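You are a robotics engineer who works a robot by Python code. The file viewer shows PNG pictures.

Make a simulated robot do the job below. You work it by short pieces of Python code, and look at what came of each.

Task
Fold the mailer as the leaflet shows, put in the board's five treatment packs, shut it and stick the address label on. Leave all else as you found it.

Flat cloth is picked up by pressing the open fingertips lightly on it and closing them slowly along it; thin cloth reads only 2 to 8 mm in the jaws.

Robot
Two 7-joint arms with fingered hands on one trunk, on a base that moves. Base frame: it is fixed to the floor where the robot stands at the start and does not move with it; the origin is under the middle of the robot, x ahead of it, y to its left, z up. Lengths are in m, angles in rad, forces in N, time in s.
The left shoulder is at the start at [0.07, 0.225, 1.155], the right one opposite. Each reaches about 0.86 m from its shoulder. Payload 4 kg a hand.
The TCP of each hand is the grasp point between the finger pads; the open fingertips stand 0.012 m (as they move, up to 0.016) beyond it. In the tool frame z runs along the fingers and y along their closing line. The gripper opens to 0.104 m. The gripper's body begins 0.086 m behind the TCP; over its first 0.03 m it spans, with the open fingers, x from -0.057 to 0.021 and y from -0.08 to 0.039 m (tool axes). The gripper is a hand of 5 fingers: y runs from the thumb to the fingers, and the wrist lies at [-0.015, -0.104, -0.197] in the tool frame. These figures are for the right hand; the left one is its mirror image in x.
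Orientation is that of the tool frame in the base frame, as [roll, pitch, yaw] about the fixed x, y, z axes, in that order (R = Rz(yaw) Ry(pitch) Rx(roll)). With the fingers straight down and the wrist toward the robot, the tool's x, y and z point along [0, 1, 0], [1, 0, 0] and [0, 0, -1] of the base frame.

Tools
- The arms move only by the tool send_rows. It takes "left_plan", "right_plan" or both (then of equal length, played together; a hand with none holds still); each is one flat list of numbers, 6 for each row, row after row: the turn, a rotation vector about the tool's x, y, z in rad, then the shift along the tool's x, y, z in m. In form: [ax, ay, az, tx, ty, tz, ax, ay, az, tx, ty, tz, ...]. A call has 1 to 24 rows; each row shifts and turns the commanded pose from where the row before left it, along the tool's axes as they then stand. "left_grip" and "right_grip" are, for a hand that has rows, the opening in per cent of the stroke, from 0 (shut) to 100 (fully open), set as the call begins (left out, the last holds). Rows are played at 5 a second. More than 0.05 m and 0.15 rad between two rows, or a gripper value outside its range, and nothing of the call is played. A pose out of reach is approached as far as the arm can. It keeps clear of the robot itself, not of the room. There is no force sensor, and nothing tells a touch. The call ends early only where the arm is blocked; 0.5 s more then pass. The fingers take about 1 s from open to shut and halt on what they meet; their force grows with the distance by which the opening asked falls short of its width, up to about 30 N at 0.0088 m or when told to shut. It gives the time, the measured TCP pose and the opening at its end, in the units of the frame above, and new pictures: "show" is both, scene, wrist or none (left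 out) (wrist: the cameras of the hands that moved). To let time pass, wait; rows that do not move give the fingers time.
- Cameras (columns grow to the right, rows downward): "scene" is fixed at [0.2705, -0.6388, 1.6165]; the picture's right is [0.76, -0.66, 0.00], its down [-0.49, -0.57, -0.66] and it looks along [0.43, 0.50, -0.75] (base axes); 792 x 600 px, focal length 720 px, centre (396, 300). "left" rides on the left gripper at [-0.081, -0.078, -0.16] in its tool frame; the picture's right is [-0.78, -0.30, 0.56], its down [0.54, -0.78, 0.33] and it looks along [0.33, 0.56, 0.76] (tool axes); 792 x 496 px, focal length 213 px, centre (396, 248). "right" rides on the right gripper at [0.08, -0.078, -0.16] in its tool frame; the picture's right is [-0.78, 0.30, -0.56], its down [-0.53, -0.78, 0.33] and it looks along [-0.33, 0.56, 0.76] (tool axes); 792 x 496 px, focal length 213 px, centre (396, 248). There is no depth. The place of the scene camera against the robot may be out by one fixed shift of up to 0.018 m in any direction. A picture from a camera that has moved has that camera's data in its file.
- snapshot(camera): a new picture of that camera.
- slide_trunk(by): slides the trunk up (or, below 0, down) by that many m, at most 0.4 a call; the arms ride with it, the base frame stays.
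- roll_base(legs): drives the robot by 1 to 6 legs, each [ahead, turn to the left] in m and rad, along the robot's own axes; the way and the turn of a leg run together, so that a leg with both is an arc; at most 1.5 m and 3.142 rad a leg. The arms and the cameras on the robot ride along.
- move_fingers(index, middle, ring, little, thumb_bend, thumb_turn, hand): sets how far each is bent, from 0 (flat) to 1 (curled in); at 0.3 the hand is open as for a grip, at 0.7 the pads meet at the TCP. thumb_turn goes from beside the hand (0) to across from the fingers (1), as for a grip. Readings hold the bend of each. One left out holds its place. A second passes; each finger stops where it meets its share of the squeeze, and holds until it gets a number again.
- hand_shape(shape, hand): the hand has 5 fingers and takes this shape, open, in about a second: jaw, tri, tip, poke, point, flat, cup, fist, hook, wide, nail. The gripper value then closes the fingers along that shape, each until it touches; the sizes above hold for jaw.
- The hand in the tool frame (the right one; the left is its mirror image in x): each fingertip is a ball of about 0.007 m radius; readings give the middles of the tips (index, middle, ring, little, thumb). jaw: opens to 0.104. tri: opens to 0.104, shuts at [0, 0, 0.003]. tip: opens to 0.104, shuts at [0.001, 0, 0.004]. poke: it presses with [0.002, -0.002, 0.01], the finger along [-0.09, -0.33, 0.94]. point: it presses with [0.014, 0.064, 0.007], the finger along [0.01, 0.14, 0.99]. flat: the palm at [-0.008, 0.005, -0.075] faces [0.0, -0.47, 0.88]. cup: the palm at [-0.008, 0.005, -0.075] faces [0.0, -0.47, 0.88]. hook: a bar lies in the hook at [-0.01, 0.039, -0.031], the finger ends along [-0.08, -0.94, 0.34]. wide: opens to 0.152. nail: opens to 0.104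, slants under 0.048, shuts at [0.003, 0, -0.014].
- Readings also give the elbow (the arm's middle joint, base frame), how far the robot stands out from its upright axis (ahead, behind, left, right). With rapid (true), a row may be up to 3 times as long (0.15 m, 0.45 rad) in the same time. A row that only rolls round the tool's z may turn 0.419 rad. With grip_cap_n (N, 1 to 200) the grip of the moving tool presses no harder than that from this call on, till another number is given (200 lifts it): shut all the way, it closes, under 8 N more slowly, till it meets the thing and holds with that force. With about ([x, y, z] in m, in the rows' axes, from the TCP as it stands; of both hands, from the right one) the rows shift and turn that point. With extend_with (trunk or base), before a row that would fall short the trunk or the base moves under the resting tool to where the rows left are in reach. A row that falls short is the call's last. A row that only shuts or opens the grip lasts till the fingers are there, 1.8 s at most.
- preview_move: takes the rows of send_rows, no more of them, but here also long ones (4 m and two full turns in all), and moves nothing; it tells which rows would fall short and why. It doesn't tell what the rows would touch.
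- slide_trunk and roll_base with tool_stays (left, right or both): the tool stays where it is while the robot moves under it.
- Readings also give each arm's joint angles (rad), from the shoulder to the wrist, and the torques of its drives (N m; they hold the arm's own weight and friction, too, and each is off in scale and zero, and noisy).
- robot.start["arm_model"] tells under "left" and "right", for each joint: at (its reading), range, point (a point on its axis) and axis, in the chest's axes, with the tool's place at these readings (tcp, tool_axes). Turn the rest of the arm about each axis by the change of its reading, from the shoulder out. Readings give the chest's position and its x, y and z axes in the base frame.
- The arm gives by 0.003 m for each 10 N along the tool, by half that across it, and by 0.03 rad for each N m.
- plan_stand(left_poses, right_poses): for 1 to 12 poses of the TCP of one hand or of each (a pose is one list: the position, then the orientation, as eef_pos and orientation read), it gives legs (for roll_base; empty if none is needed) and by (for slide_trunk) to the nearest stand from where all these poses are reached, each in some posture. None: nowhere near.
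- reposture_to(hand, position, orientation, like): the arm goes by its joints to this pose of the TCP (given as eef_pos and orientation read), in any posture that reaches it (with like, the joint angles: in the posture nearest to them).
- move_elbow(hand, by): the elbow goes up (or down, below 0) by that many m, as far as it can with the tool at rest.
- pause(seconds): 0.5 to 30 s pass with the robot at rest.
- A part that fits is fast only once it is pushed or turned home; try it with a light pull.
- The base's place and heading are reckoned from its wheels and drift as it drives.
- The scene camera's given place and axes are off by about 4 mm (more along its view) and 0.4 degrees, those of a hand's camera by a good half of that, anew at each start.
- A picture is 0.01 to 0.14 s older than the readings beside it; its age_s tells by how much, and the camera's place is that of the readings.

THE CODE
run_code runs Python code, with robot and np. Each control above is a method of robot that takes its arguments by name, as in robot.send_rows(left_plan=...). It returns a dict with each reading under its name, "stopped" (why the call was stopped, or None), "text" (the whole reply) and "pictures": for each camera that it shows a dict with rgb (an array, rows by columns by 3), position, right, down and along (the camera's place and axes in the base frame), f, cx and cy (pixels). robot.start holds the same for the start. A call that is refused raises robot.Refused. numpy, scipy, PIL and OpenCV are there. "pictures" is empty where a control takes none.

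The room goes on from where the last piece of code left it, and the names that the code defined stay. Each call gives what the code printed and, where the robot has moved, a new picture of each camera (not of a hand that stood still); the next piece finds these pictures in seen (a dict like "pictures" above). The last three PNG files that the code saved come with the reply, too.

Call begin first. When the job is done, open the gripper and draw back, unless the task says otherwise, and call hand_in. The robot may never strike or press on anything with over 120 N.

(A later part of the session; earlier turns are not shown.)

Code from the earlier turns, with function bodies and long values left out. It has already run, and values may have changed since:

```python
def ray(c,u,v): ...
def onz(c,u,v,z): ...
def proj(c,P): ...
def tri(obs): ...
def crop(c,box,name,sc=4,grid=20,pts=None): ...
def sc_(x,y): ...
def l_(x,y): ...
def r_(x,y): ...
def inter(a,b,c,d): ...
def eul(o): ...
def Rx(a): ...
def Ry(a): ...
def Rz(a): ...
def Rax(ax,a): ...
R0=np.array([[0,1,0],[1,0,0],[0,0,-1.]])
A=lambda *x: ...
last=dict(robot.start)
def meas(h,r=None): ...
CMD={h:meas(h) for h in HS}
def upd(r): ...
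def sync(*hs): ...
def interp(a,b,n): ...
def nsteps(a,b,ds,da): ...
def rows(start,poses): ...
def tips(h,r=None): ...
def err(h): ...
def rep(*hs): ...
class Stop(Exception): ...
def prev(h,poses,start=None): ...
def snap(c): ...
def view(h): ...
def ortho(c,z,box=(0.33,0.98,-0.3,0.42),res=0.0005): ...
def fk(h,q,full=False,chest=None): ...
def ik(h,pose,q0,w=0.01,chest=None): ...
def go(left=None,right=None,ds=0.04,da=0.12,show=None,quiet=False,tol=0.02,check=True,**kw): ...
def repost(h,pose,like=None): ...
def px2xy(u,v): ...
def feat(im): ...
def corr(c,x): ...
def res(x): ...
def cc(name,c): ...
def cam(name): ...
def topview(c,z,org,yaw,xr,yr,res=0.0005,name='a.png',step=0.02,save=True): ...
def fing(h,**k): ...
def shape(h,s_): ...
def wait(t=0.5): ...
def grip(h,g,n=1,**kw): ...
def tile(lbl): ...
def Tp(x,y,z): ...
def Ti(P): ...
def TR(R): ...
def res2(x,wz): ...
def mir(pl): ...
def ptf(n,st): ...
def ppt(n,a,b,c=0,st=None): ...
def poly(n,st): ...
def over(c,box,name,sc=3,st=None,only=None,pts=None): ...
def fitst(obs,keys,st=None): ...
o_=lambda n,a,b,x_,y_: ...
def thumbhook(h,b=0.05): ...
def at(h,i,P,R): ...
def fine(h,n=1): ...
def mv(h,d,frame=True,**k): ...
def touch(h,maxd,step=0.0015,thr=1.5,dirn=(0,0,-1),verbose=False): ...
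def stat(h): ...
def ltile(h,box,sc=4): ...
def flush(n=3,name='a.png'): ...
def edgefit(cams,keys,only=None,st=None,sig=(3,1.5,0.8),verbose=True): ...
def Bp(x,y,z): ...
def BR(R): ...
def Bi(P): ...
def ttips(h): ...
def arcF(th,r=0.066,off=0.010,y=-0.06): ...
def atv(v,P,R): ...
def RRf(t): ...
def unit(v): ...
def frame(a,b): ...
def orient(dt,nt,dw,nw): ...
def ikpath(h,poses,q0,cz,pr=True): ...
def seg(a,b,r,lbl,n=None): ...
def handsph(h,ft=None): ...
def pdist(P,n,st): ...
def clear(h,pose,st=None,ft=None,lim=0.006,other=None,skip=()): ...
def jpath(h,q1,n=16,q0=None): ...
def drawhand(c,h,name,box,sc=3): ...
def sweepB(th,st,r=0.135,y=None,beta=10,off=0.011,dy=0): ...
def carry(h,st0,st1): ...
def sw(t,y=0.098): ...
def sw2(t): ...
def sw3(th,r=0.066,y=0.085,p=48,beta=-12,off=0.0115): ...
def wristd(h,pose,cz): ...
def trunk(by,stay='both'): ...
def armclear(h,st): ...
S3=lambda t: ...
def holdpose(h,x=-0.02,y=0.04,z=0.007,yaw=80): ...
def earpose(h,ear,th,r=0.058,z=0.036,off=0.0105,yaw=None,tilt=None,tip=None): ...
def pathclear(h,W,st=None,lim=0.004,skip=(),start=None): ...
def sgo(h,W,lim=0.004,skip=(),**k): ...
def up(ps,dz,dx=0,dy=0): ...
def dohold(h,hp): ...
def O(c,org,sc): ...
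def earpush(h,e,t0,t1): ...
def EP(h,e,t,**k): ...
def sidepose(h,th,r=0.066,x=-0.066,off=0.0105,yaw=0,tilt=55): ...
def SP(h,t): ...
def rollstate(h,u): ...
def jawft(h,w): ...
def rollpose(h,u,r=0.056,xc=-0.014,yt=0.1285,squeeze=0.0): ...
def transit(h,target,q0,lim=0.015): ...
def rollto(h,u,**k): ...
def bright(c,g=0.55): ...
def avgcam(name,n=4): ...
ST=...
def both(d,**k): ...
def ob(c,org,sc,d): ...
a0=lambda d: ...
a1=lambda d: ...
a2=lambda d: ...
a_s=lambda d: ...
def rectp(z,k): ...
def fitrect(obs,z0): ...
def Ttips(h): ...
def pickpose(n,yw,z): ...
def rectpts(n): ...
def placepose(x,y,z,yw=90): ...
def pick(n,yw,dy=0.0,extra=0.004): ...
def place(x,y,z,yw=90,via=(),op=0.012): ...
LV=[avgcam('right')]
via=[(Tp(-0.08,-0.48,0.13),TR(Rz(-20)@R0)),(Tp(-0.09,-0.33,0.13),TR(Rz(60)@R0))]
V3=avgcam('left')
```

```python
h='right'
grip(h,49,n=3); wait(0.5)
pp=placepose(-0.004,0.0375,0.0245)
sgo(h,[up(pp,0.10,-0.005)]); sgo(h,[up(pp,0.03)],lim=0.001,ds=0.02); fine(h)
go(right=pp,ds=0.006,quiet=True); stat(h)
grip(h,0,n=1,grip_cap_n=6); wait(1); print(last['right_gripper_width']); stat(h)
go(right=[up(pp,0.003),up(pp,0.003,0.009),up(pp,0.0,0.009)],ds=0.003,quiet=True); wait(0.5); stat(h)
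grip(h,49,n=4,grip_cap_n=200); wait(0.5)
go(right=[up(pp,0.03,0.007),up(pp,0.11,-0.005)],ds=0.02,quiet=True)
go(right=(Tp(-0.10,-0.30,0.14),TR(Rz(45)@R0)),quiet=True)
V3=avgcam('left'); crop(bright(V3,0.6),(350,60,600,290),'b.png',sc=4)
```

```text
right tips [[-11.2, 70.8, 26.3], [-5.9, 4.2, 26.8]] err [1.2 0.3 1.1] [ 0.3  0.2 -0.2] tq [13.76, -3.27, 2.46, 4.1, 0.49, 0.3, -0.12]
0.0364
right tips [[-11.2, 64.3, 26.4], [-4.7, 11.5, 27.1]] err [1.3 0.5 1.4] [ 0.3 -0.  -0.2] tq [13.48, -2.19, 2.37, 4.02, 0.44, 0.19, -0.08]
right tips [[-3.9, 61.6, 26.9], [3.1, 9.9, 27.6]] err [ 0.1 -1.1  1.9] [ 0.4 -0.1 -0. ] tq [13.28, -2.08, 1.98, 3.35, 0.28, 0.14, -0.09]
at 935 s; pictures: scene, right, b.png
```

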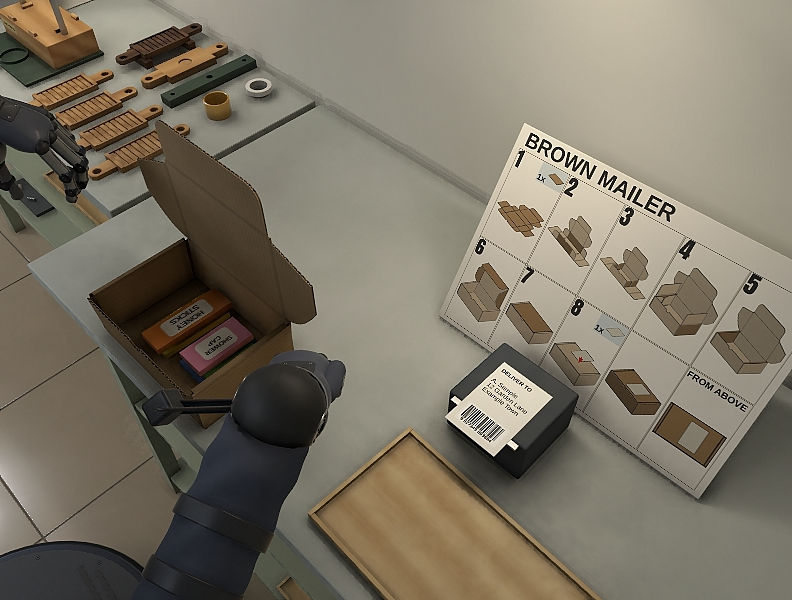

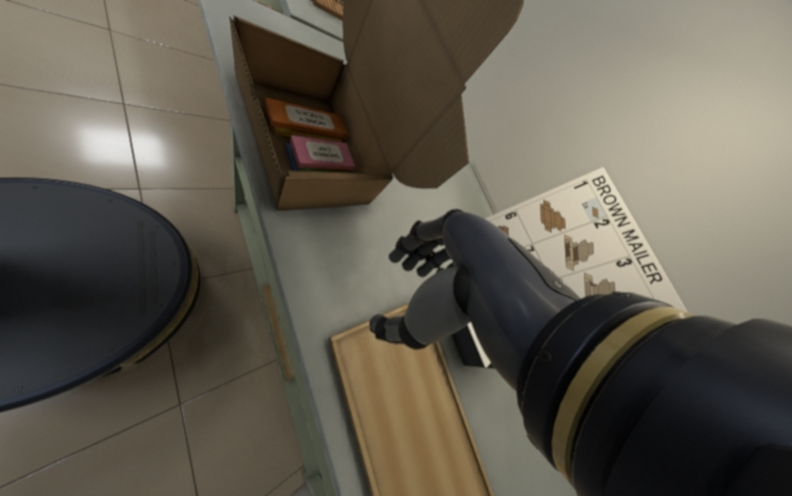

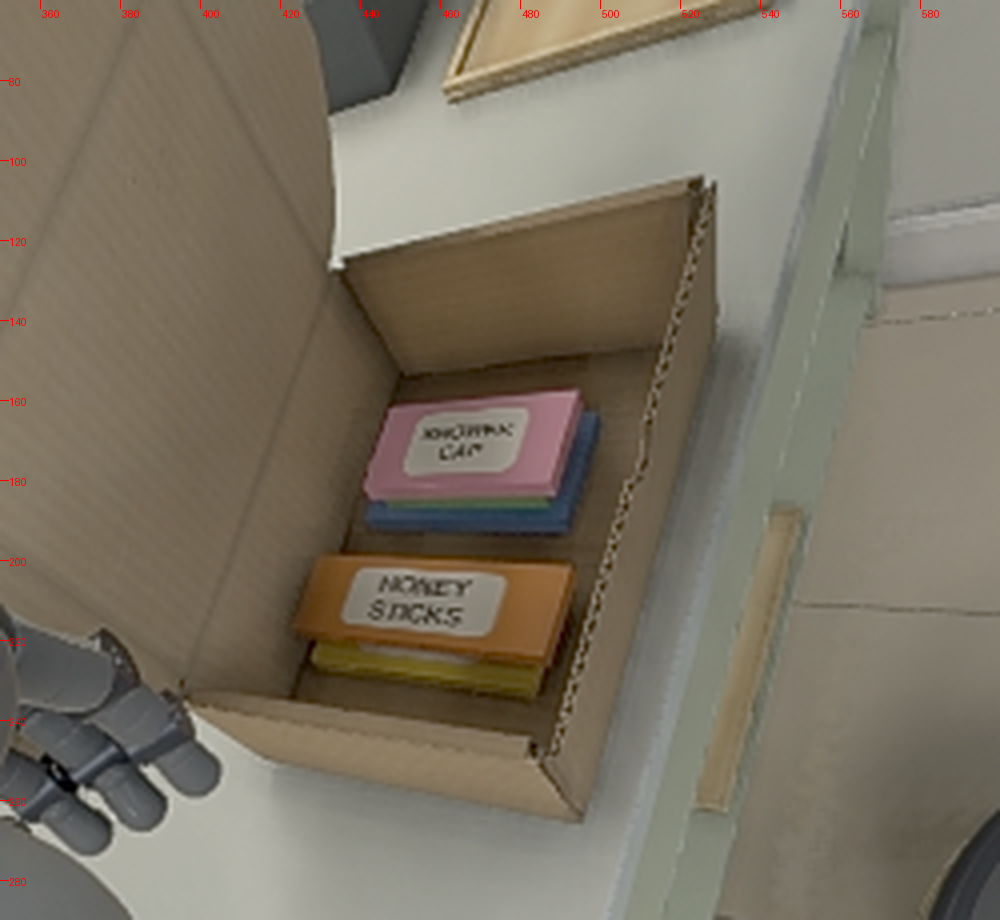

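```python
shape('left','point'); shape('right','point'); wait(1.5)
for h in ('left','right'): print(h,last[h+'_fingertips'],last[h+'_joint angles'])
def side(h,yaw,pitch,roll):
    # tool z horizontal at yaw (deg, toward the box middle), pitch up; roll 0: index on top, 90: palm down
    sg=1 if h=='left' else -1
    Rb=np.array([[0,0,1],[0,sg,0],[-sg,0,0]],float)  # z ahead
    return BR(Rz(-sg*yaw)@Ry(-pitch)@Rx(sg*roll)@Rb)
print(side('left',0,0,0).round(2),side('left',0,0,90).round(2))
tipL=np.array(last['left_fingertips'][0]); tipR=np.array(last['right_fingertips'][0])
S1=dict(ST,B=90.5,lid=12.5)
def backpose(y,b,yaw,pitch,roll): return atv(tipL,ppt('lid',304-b,y,8,st=S1),side('left',yaw,pitch,roll))
def tuckpose(psi,y,yaw=75,r=60,st=None,tilt=0): 
    s=dict(st or S1,tuck=psi); return atv(tipR,ppt('tuck',304+r,y,-11,st=s),BR(Rz(yaw)@Ry(tilt)@R0))
for y,b,yaw,pitch,roll in [(0,18,60,10,0),(0,18,60,0,0),(20,18,70,0,20),(20,18,70,-5,40),(60,20,70,-15,60),(60,20,75,-25,80)]:
    ps=backpose(y,b,yaw,pitch,roll); q,e=ik('left',ps,last['left_joint angles'])
    print((y,b,yaw,pitch,roll),q.round(2),round(e,3),clear('left',ps,dict(S1,tuck=92),lim=0.008),clear('left',ps,S1,lim=0.008,skip=('lid',)))
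    print('   ',prev('left',[up(ps,0,-0.06),ps])[:200].split('\n')[0])
for psi in (0,45,92):
    ps=tuckpose(psi,10); q,e=ik('right',ps,last['right_joint angles']); print(psi,q.round(2),round(e,3),clear('right',ps,dict(S1,tuck=psi),lim=0.008,other=(backpose(20,18,70,0,20),)))
```

```text
left [[-0.0141, 0.0632, 0.0001], [0.0098, -0.0069, -0.0569], [0.0246, -0.01, -0.0625], [0.0368, -0.01, -0.066], [-0.0175, 0.0309, -0.0265]] [1.281, 1.321, -1.543, 2.356, 1.063, -0.848, 0.468]
right [[0.0139, 0.0633, 0.0004], [-0.0099, -0.007, -0.0571], [-0.0257, -0.0094, -0.0619], [-0.037, -0.0106, -0.0671], [0.0181, 0.0319, -0.0262]] [0.216, 0.84, -0.209, 1.96, 1.18, -1.285, -0.417]
[[ 0.  -0.1  1. ]
 [ 0.   1.   0.1]
 [-1.   0.   0. ]] [[-0.1 -0.   1. ]
 [ 1.   0.   0.1]
 [-0.   1.   0. ]]
(0, 18, 60, 10, 0) [ 0.14  0.42 -1.07  1.86  1.69  0.81  0.26] 0.0 {'index/lid': 6, 'index_tip/lid': 1, 'index/tuck': 7, 'thumb/tuck': -4, 'thumb_tip/tuck': 1} {}
    every row is in reach
(0, 18, 60, 0, 0) [-0.4  -0.25 -0.31  1.99  0.67 -0.16  0.57] 0.0 {'index/lid': 6, 'index_tip/lid': 1, 'palm/tuck': 1, 'index/tuck': -5, 'thumb/tuck': -8, 'thumb_tip/tuck': -3} {}
    every row is in reach
(20, 18, 70, 0, 20) [ 0.26  0.64 -1.16  1.82  1.45  0.71  0.35] 0.0 {'index/lid': 5, 'index_tip/lid': 1, 'palm/tuck': 8, 'index/tuck': 7, 'thumb/tuck': 7} {}
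    every row is in reach
(20, 18, 70, -5, 40) [ 0.37  0.67 -1.25  1.67  1.17  0.8   0.37] 0.0 {'collar/F': 4, 'index/lid': 4, 'index_tip/lid': 1, 'index/tuck': 5, 'collar/eFL': 5, 'collar/SL': 2, 'collar/TL': 3, 'collar/IL': 8} {'collar/F': 4, 'collar/eFL': 5, 'collar/SL': 2, 'collar/TL': 3, 'collar/IL': 8}
    every row is in reach
(60, 20, 70, -15, 60) [ 0.55  0.84 -1.41  1.61  0.98  0.85  0.38] 0.0 {'index/lid': 4, 'index_tip/lid': 1, 'index/tuck': 1, 'palm/dL': 6} {'palm/dL': 6}
    every row is in reach
(60, 20, 75, -25, 80) [ 0.85  0.89 -1.63  1.49  0.68  0.89  0.51] 0.0 {'index/lid': 2, 'index_tip/lid': 1, 'middle/lid': 2, 'ring/lid': 6, 'index/tuck': -4, 'palm/dL': -12, 'middle/dL': 1, 'ring/dL': -9, 'ring_tip/dL': 5, 'little/dL': -8, 'little_tip/dL': -5} {'index/tuck': 8, 'palm/dL': -12, 'middle/dL': 1, 'ring/dL': -9, 'ring_tip/dL': 5, 'little/dL': -8, 'little_tip/dL': -5}
    every row is in reach
0 [ 0.94  0.3  -0.58  1.68  1.22 -1.7  -0.46] 0.0 {'index/tuck': 3, 'index_tip/tuck': 1}
45 [ 0.84  0.36 -0.59  1.86  1.22 -1.68 -0.38] 0.0 {'index_tip/tuck': 1}
92 [ 0.72  0.39 -0.61  1.91  1.16 -1.62 -0.42] 0.0 {'index_tip/tuck': 1, 'index_tip/other thumb': 22}
at 940 s; pictures: scene, right, left
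```

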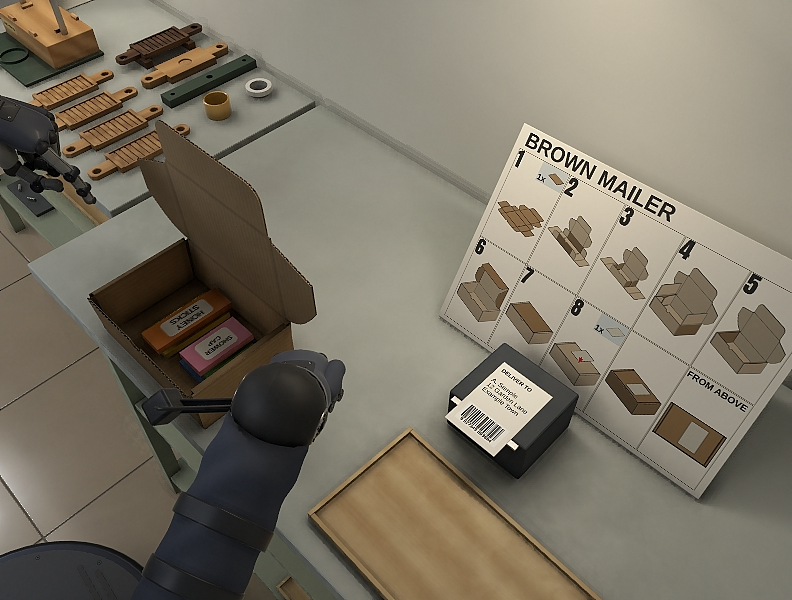

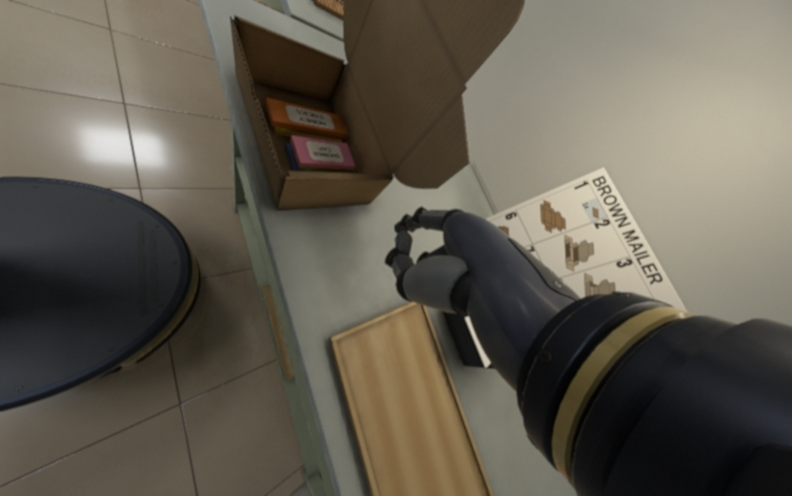

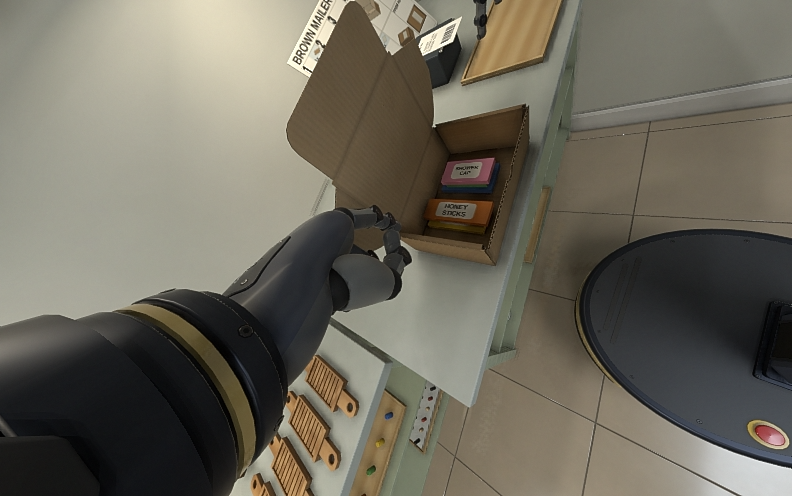

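```python
bp=backpose(20,20,70,0,22)
print(clear('left',bp,dict(S1,tuck=92),lim=0.01))
pth,q,o=transit('left',up(bp,0.03,-0.05,0.05),[0.26,0.64,-1.16,1.82,1.45,0.71,0.35])
print([ (Bi(p_[0])*1000).round().tolist() for p_ in pth[::2]])
t0=tuckpose(0,20,st=ST)
W=[up(t0,0.05,-0.10,-0.25),up(t0,0.05,0.02,-0.16),up(t0,0.05,0.02),up(t0,0.0,0.015)]
print(pathclear('right',W,lim=0.006), prev('right',W)[:150])
```

```text
{'index/lid': 5, 'index_tip/lid': 1, 'index/tuck': 9}
q [ 0.16  0.84 -1.16  2.03  1.41  0.79  0.34] 0.0 clear {} zmin 0.943
[[-61.0, 173.0, 193.0], [-74.0, 123.0, 186.0], [-85.0, 79.0, 188.0], [-92.0, 46.0, 195.0], [-92.0, 24.0, 204.0], [-86.0, 15.0, 211.0], [-76.0, 20.0, 212.0], [-65.0, 38.0, 204.0]]
{} every row is in reach
right fingertips at the last pose, as now bent (base frame): [[0.581, 0.039, 1.088], [0.594, -0.034, 1.145], [0.608, -0.04, 1.15
at 940 s; pictures: scene
```

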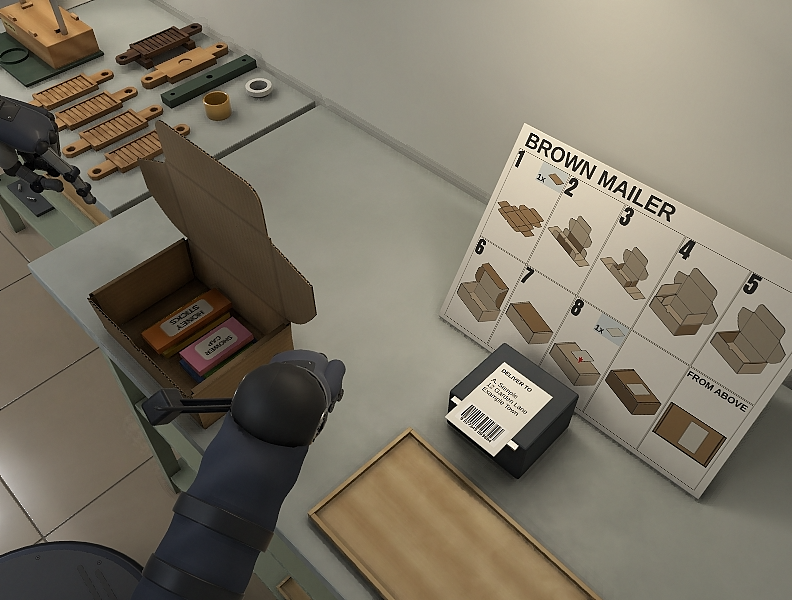

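```python
go(left=pth); fine('left'); sgo('left',[bp],lim=0.003,ds=0.015); fine('left'); stat('left')
go(right=W[:3]); fine('right'); go(right=W[3],ds=0.015,quiet=True); stat('right')
over(cam('left'),(0,0,792,496),'b.png',sc=2)
over(cam('right'),(0,0,792,496),'c.png',sc=2)
```

```text
left p [0.4142 0.0581 0.997 ] err mm [-0.7  0.5  0.9] deg [-0.2 -0.1  0.1] q [-0.08  0.74 -0.85  2.03  1.22  0.59  0.42] tq [5.23, 4.59, 2.87, 6.37, -0.64, 0.94, 0.0]
left tips [[38.1, 20.5, 201.7], [-0.4, 34.8, 192.7]] err [-0.7  0.3 -0.6] [-0.2 -0.1  0. ] tq [7.42, 2.91, 2.23, 6.09, -0.72, 1.15, -0.05]
right p [ 0.5893 -0.023   1.1353] err mm [ 0.3 -0.7 -3.2] deg [ 0.3  0.1 -0.2] q [ 1.22  0.26 -0.72  1.32  1.35 -1.61 -0.55] tq [19.1, -0.4, 4.35, 2.44, 0.43, 0.52, -0.06]
right tips [[104.4, 18.9, 288.5], [92.1, -10.2, 315.2]] err [ 2.3 -1.   1.2] [-0.2 -0.1 -0.1] tq [18.68, -0.54, 4.58, 2.29, 0.38, 0.41, -0.11]
at 954 s; pictures: scene, right, left, b.png, c.png
```

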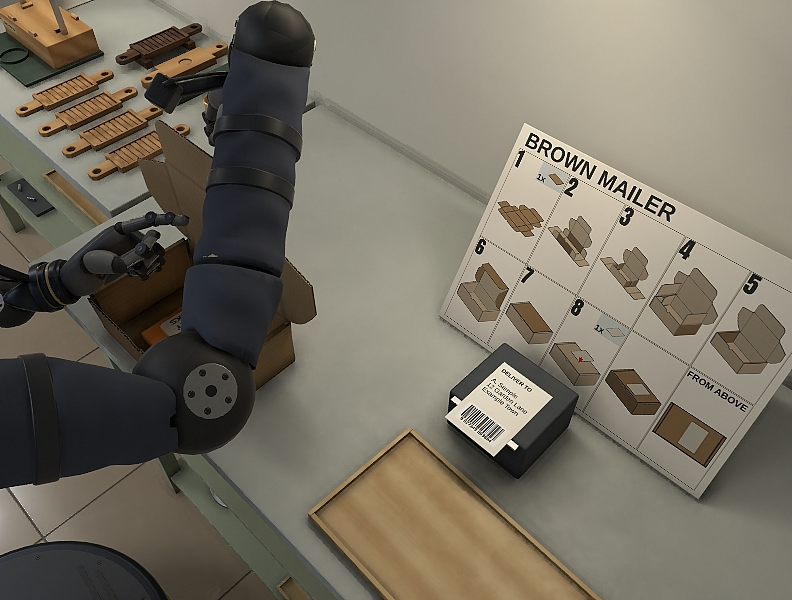

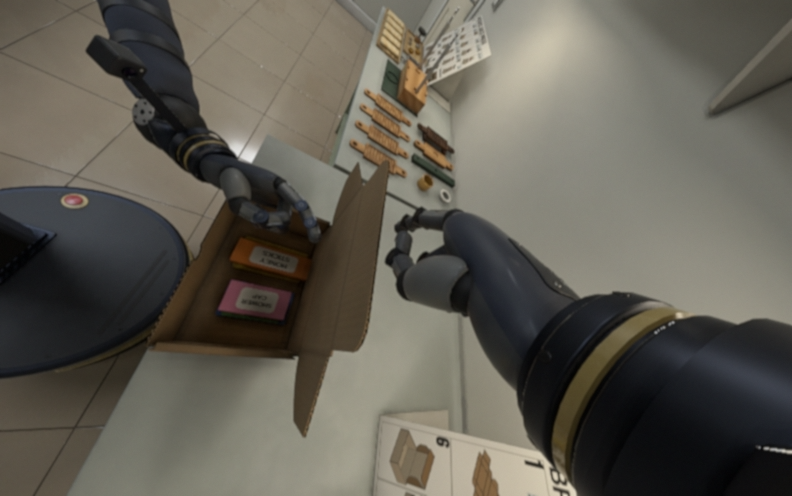

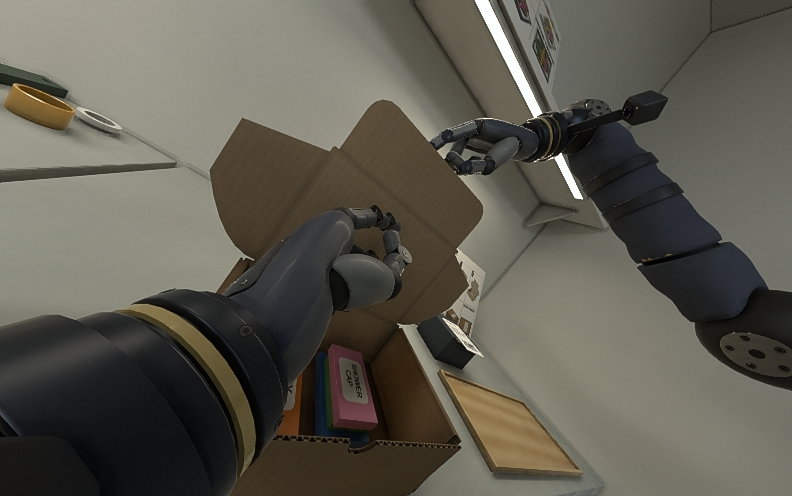

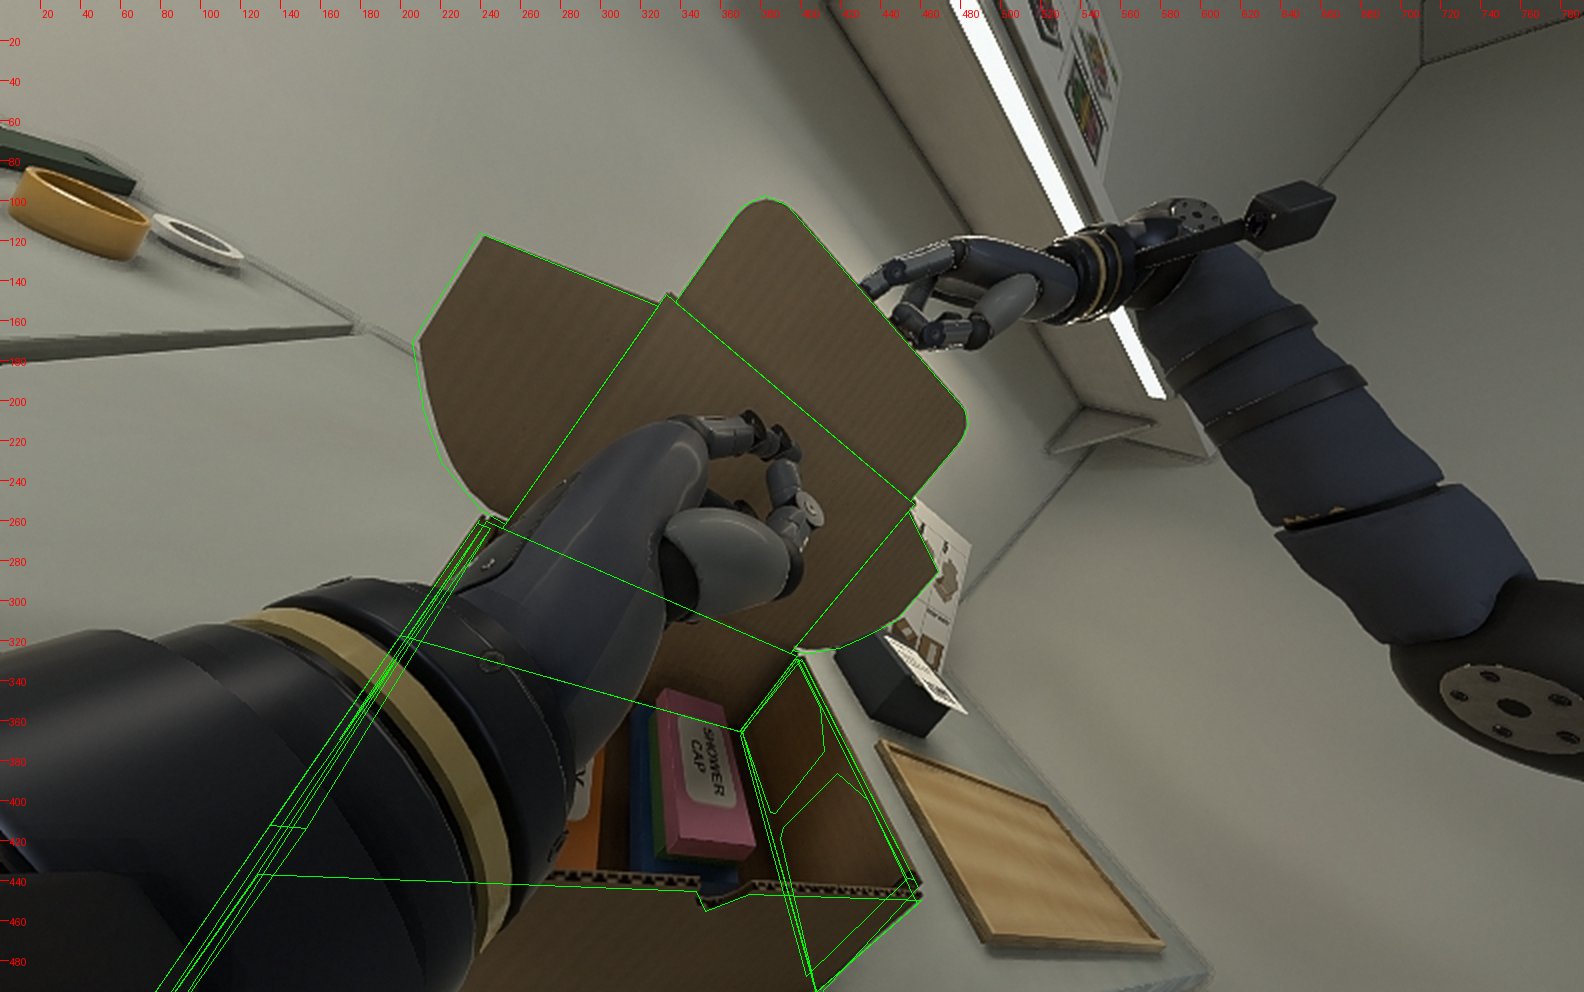

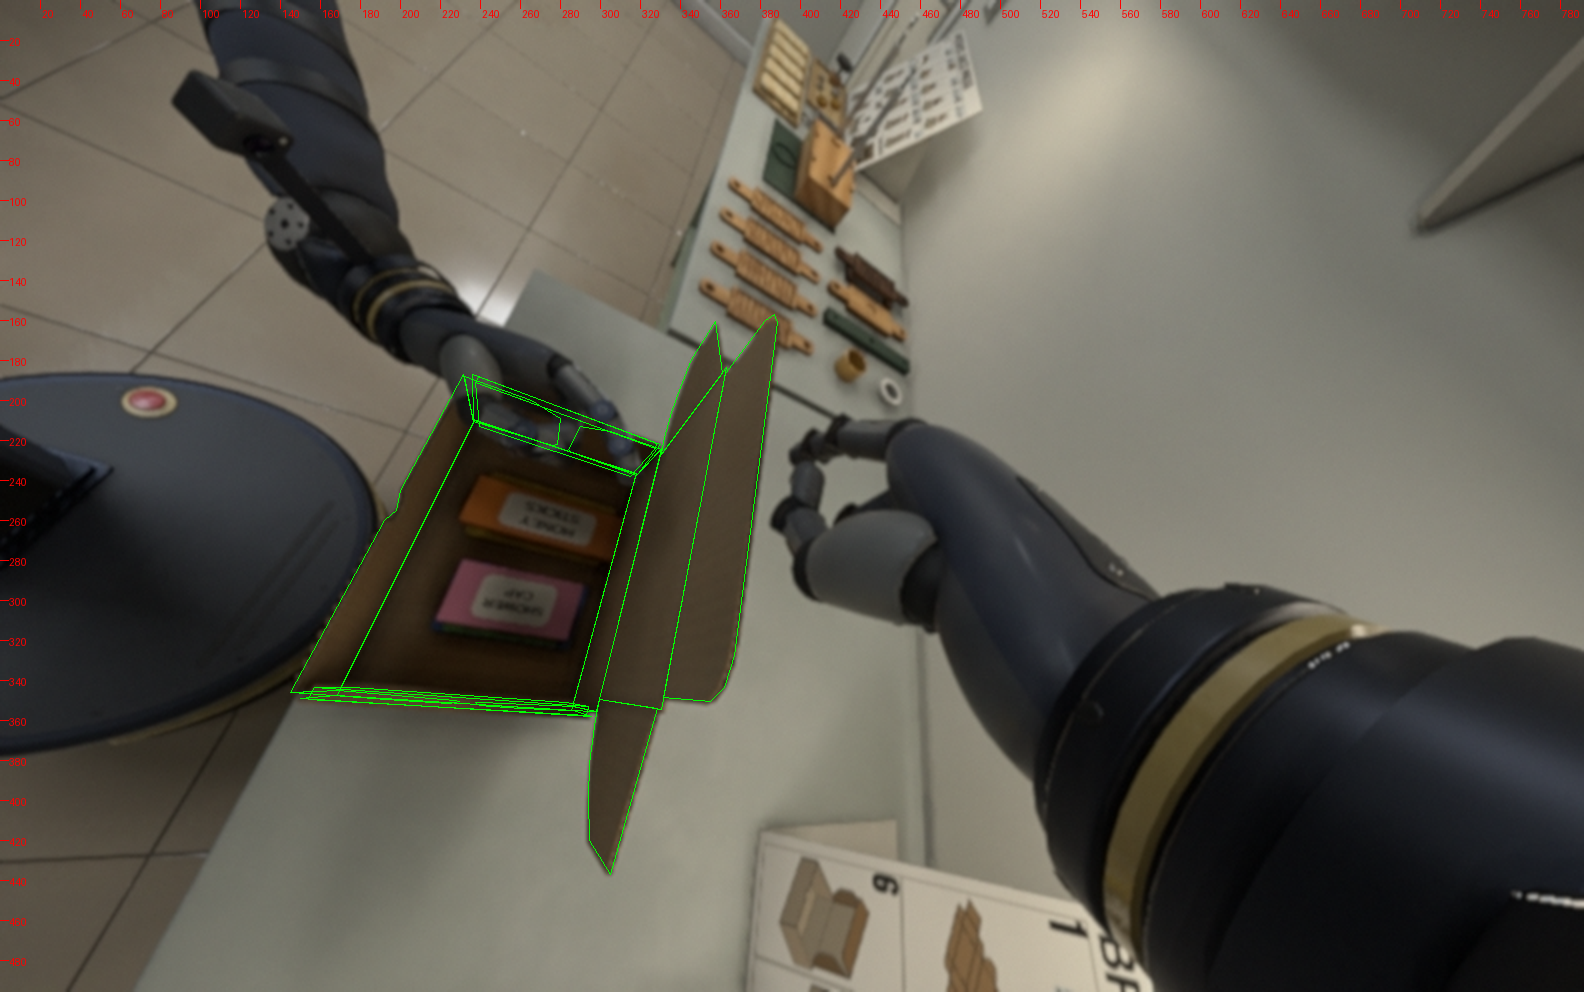

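```python
W=[tuckpose(0,20,st=ST,r=58),tuckpose(2,20,st=dict(ST,B=89,lid=8),r=58),tuckpose(4,20,r=58)]+[tuckpose(p,20,r=58) for p in range(10,41,6)]
go(right=W,ds=0.008,quiet=True); wait(0.5); stat('right'); stat('left')
s=dict(S1,tuck=40)
over(cam('left'),(180,60,540,496),'b.png',sc=2.5,st=s)
over(cam('right'),(130,100,520,496),'c.png',sc=2.5,st=s)
```

```text
right tips [[4.3, 17.5, 273.0], [-9.1, -12.2, 298.9]] err [ 0.4 -3.1  5. ] [ 0.  -0.2 -0.6] tq [14.47, -0.1, 3.08, 2.24, 0.9, -0.16, -0.16]
left tips [[37.5, 21.0, 199.9], [-1.2, 34.2, 191.5]] err [-1.4 -0.3 -1.7] [-0.3 -0.1  0.1] tq [9.22, 2.39, 4.29, 6.82, -0.51, 1.52, -0.03]
at 958 s; pictures: scene, right, left, b.png, c.png
```

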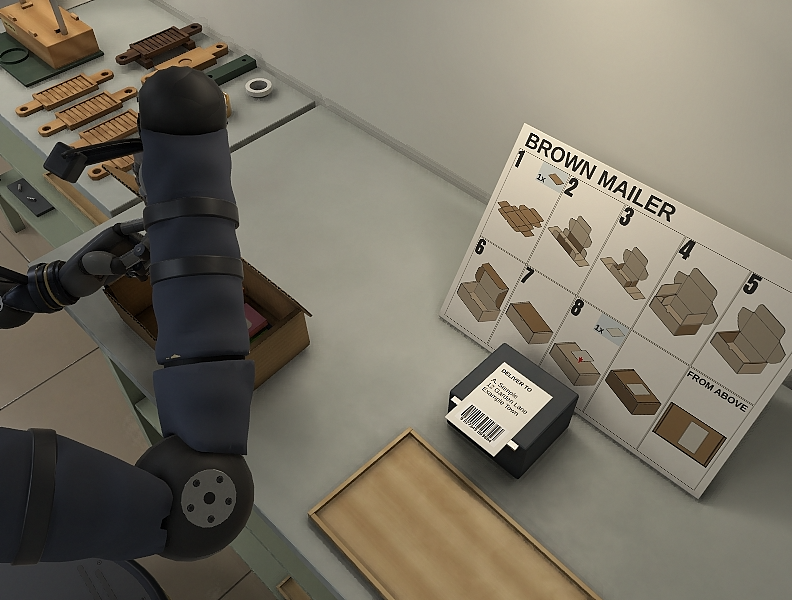

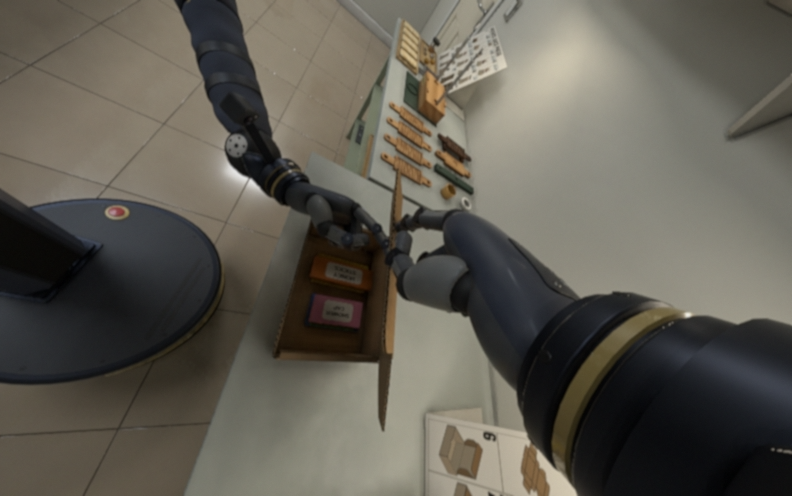

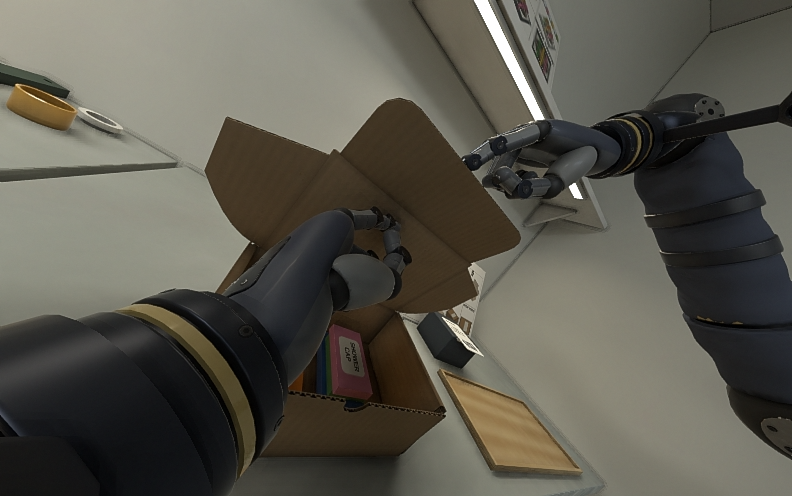

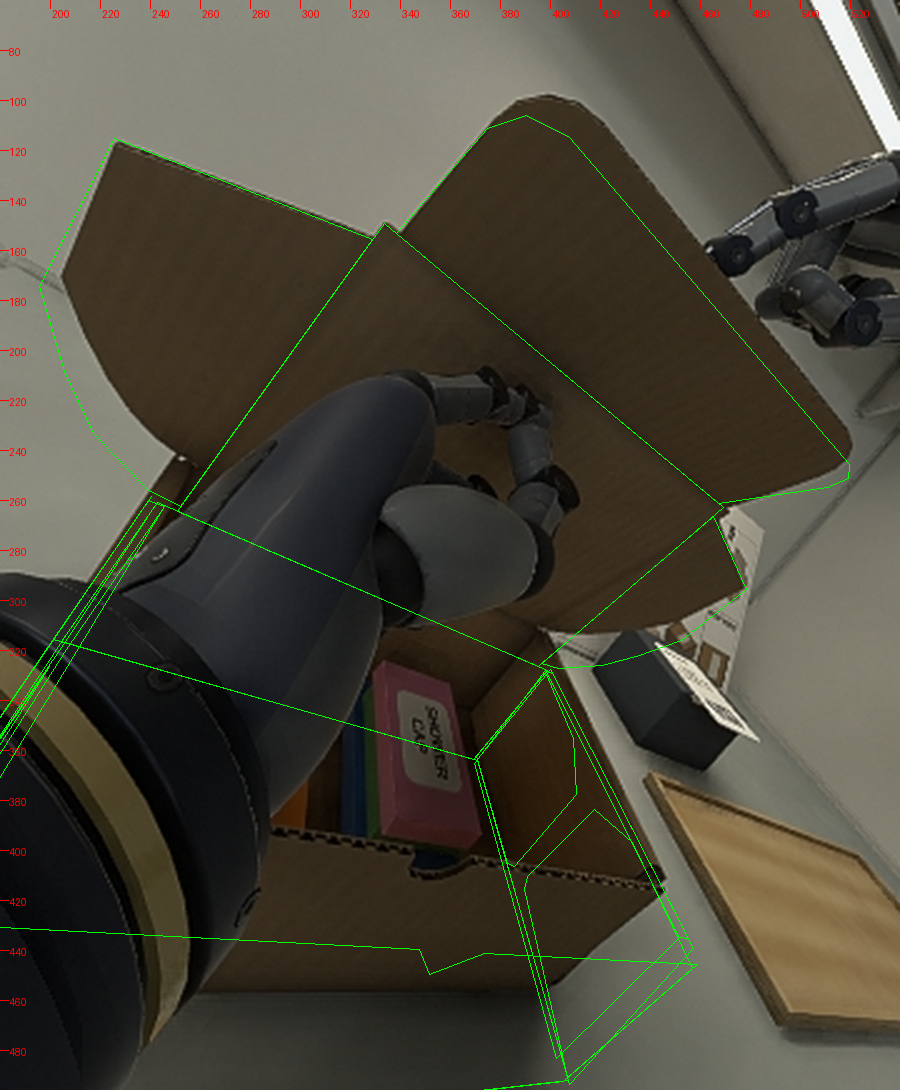

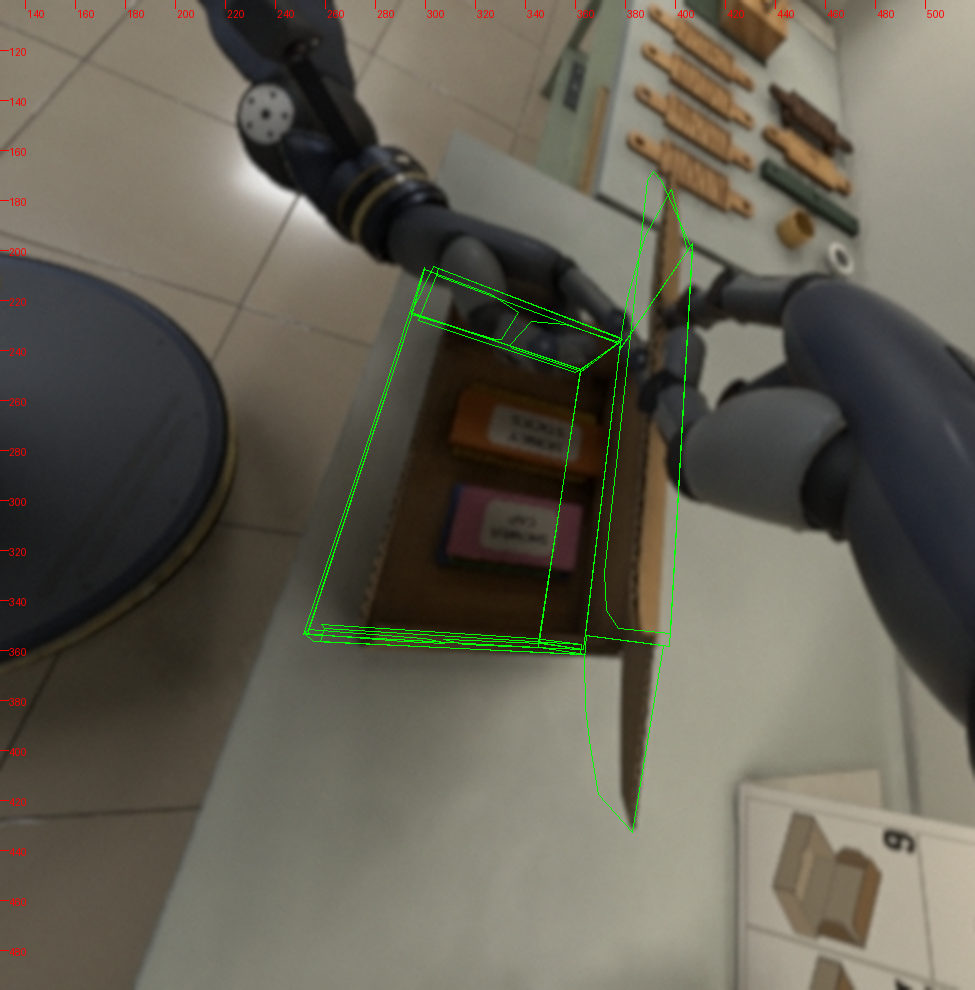

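```python
cl,cr,cs=avgcam('left'),avgcam('right'),avgcam('scene')
ol=O(cl,(180,60),2.5); orr=O(cr,(130,100),2.5); os_=O(cs,(0,0),1)
obs=[ol('lid',304,107,386,224),ol('lid',304,-107,718,507),ol('dL',274,176,117,143),ol('dL',220,176,62,275),ol('dR',274,-176,745,590),ol('F',-154.5,-115,665,890),ol('F',-76.5,-116,555,985),ol('SR',77.5,-196,545,630),
ol('tuck',371,97,545,95),ol('tuck',371,-97,851,440),orr('F',-154.5,-115,360,640),orr('dR',274,-176,632,830),os_('SR',77.5,-119,309,343)]
s=fitst(obs,['x','y','z','yaw','ry','lid','tuck','dL','dR'],dict(S1,tuck=20))
over(cl,(180,60,540,496),'b.png',sc=2.5,st=s)
over(cr,(130,100,520,496),'c.png',sc=2.5,st=s)
over(cs,(70,150,330,440),'a.png',sc=3,st=s)
for h in ('left','right'):
    p,R=meas(h); P=p+R@np.array(last[h+'_fingertips'][0]); Rr,t=ptf('lid' if h=='left' else 'tuck',s); print(h,((P-t)@Rr*1000).round(1))
```

```text
{'x': -0.037, 'y': -0.0294, 'z': 0.006, 'yaw': 1.5, 'ry': -1.7, 'lid': 20.8, 'tuck': 15.2, 'dL': 6.4, 'dR': 5.8} res [ 0.2 -0.   2.   0.   1.1 -0.7 -0.6  1.   0.   0.2  1.1 -1.8 -2.4  1.3 -0.5  1.3  0.2 -2.6 -3.1  3.1  0.1  0.7  0.1  0.7  1.1  0.3]
left [283.7  21.7  13. ]
right [365.8  18.6  -1.1]
at 958 s; pictures: b.png, c.png, a.png
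```

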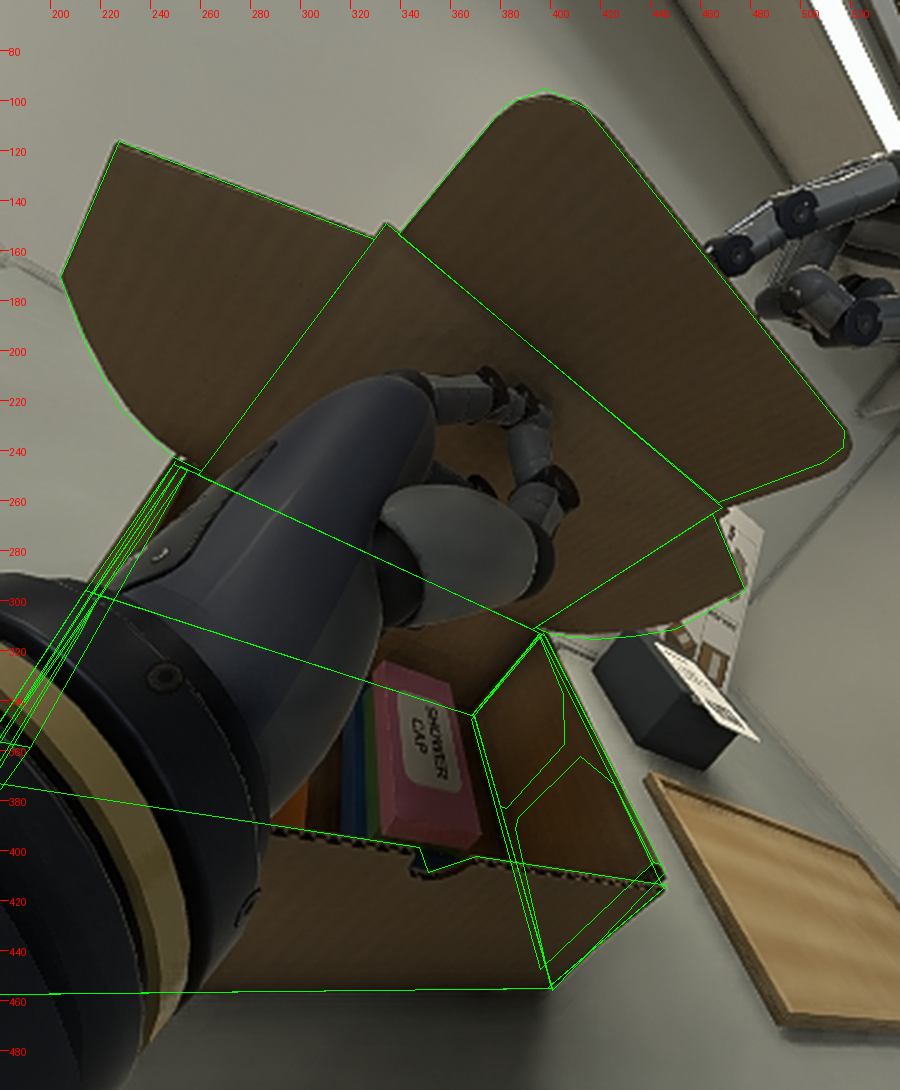

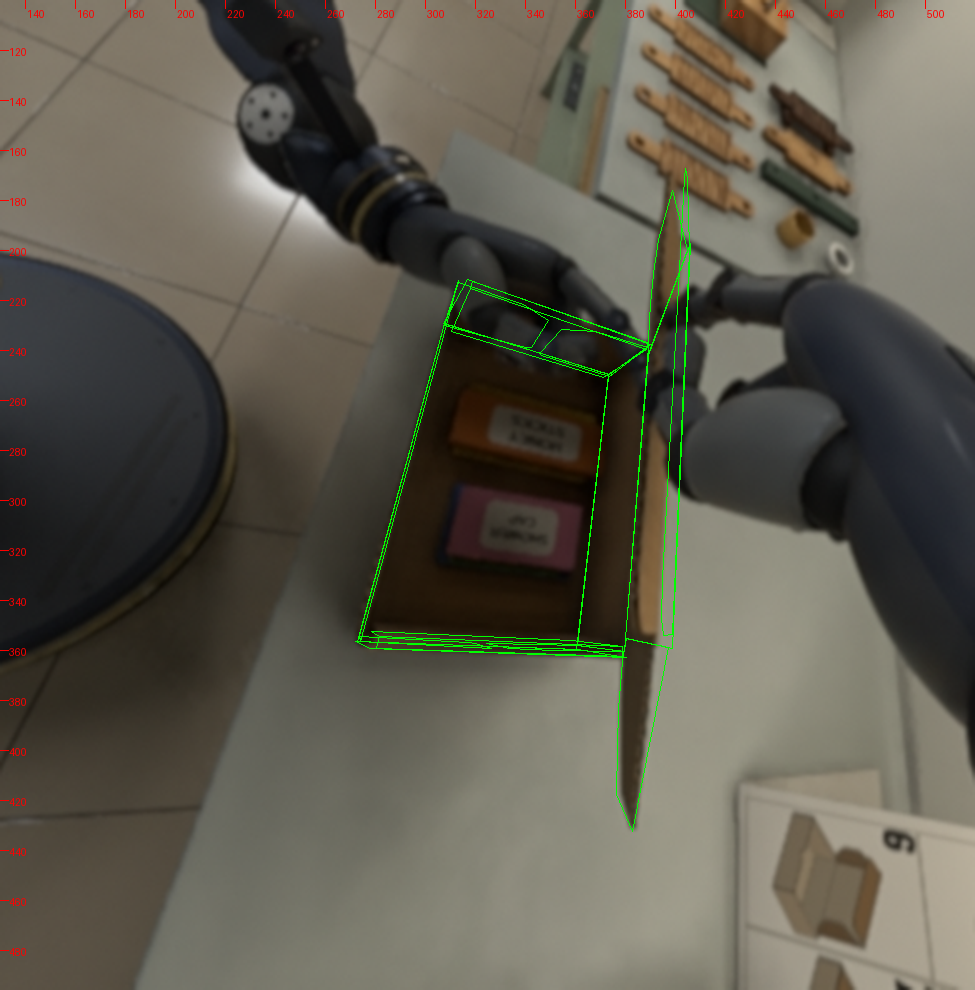

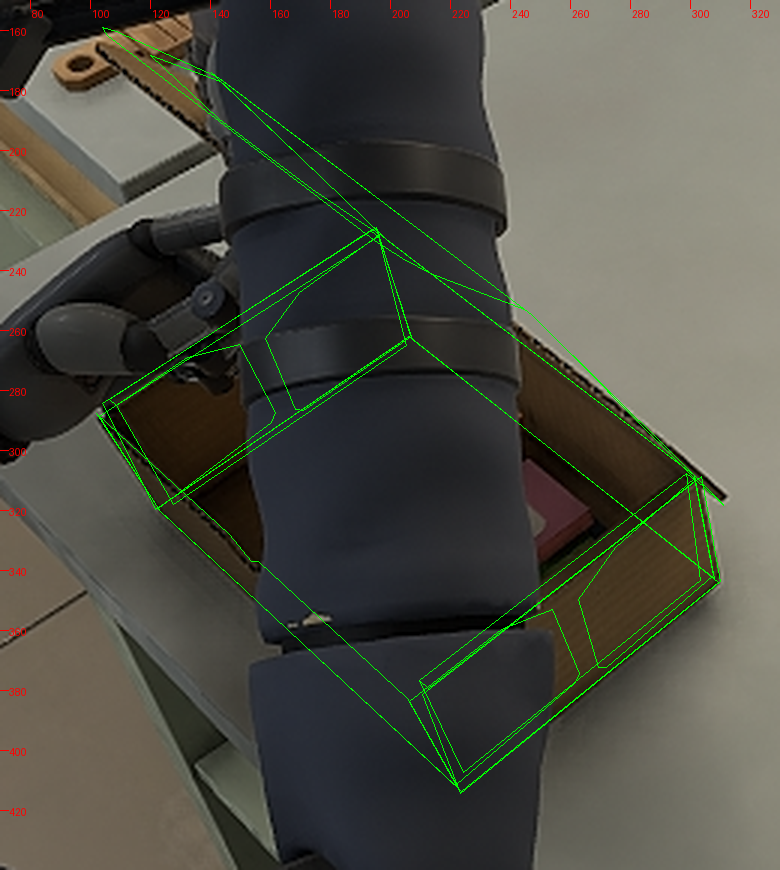

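```python
ST.update(x=-0.038,y=-0.0294,yaw=1.5,z=0,ry=0,B=90.5,lid=23,tuck=25)
for h in ('left','right'):
    p,R=meas(h); P=p+R@np.array(last[h+'_fingertips'][0]); Rr,t=ptf('lid' if h=='left' else 'tuck',ST); print(h,((P-t)@Rr*1000).round(1))
S1=dict(ST)
bp=backpose(21,19,70,0,30)
print(clear('left',bp,dict(S1,tuck=92),lim=0.01), (bp[0]+bp[1]@tipL-CMD['left'][0]-CMD['left'][1]@tipL)*1000)
print((tuckpose(27,19,r=59)[0]-CMD['right'][0])*1000)
```

```text
left [291.8  21.7   9.9]
right [370.5  18.6 -18.5]
{'palm/F': 10, 'index/lid': 4, 'index_tip/lid': 1, 'palm/tuck': 4, 'index/tuck': 3, 'thumb/tuck': 6, 'thumb_tip/tuck': 8} [ 3.1805  0.6699 -7.9236]
[ 1.9763 -2.0166 -6.2703]
at 958 s; pictures: none, as the robot has not moved
```

```python
go(left=bp,right=tuckpose(26,19,r=59),ds=0.004,da=0.04,quiet=True); wait(0.5); stat('right'); stat('left')
go(right=[tuckpose(p,19,r=59) for p in range(32,63,6)],ds=0.008,quiet=True); wait(0.5); stat('right'); stat('left')
s=dict(S1,tuck=62)
over(cam('left'),(180,60,580,496),'b.png',sc=2.5,st=s)
over(cam('right'),(200,100,560,496),'c.png',sc=2.5,st=s)
```

```text
right tips [[-21.2, 16.8, 265.6], [-33.0, -12.5, 292.1]] err [ 0.8 -2.2  3.7] [ 0.1  0.  -0.2] tq [14.72, 0.23, 3.62, 1.88, 0.69, -0.34, -0.22]
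left tips [[14.3, 19.6, 192.5], [-22.5, 34.6, 180.5]] err [-1.9 -1.3 -0.6] [-0.1 -0.1 -0.5] tq [10.19, 3.21, 4.91, 6.64, -0.24, 1.62, 0.01]
right tips [[-42.5, 16.2, 235.9], [-54.0, -12.0, 261.6]] err [-0.  -1.6  4. ] [ 0.4  0.2 -0.1] tq [12.83, 0.81, 2.52, 1.82, 0.45, -0.31, -0.22]
left tips [[15.8, 21.5, 192.6], [-20.8, 36.3, 179.5]] err [-0.3  0.4 -1.5] [-0.3  0.2 -0.2] tq [10.97, 1.66, 4.65, 8.27, -0.72, 1.94, -0.03]
at 962 s; pictures: scene, right, left, b.png, c.png
```

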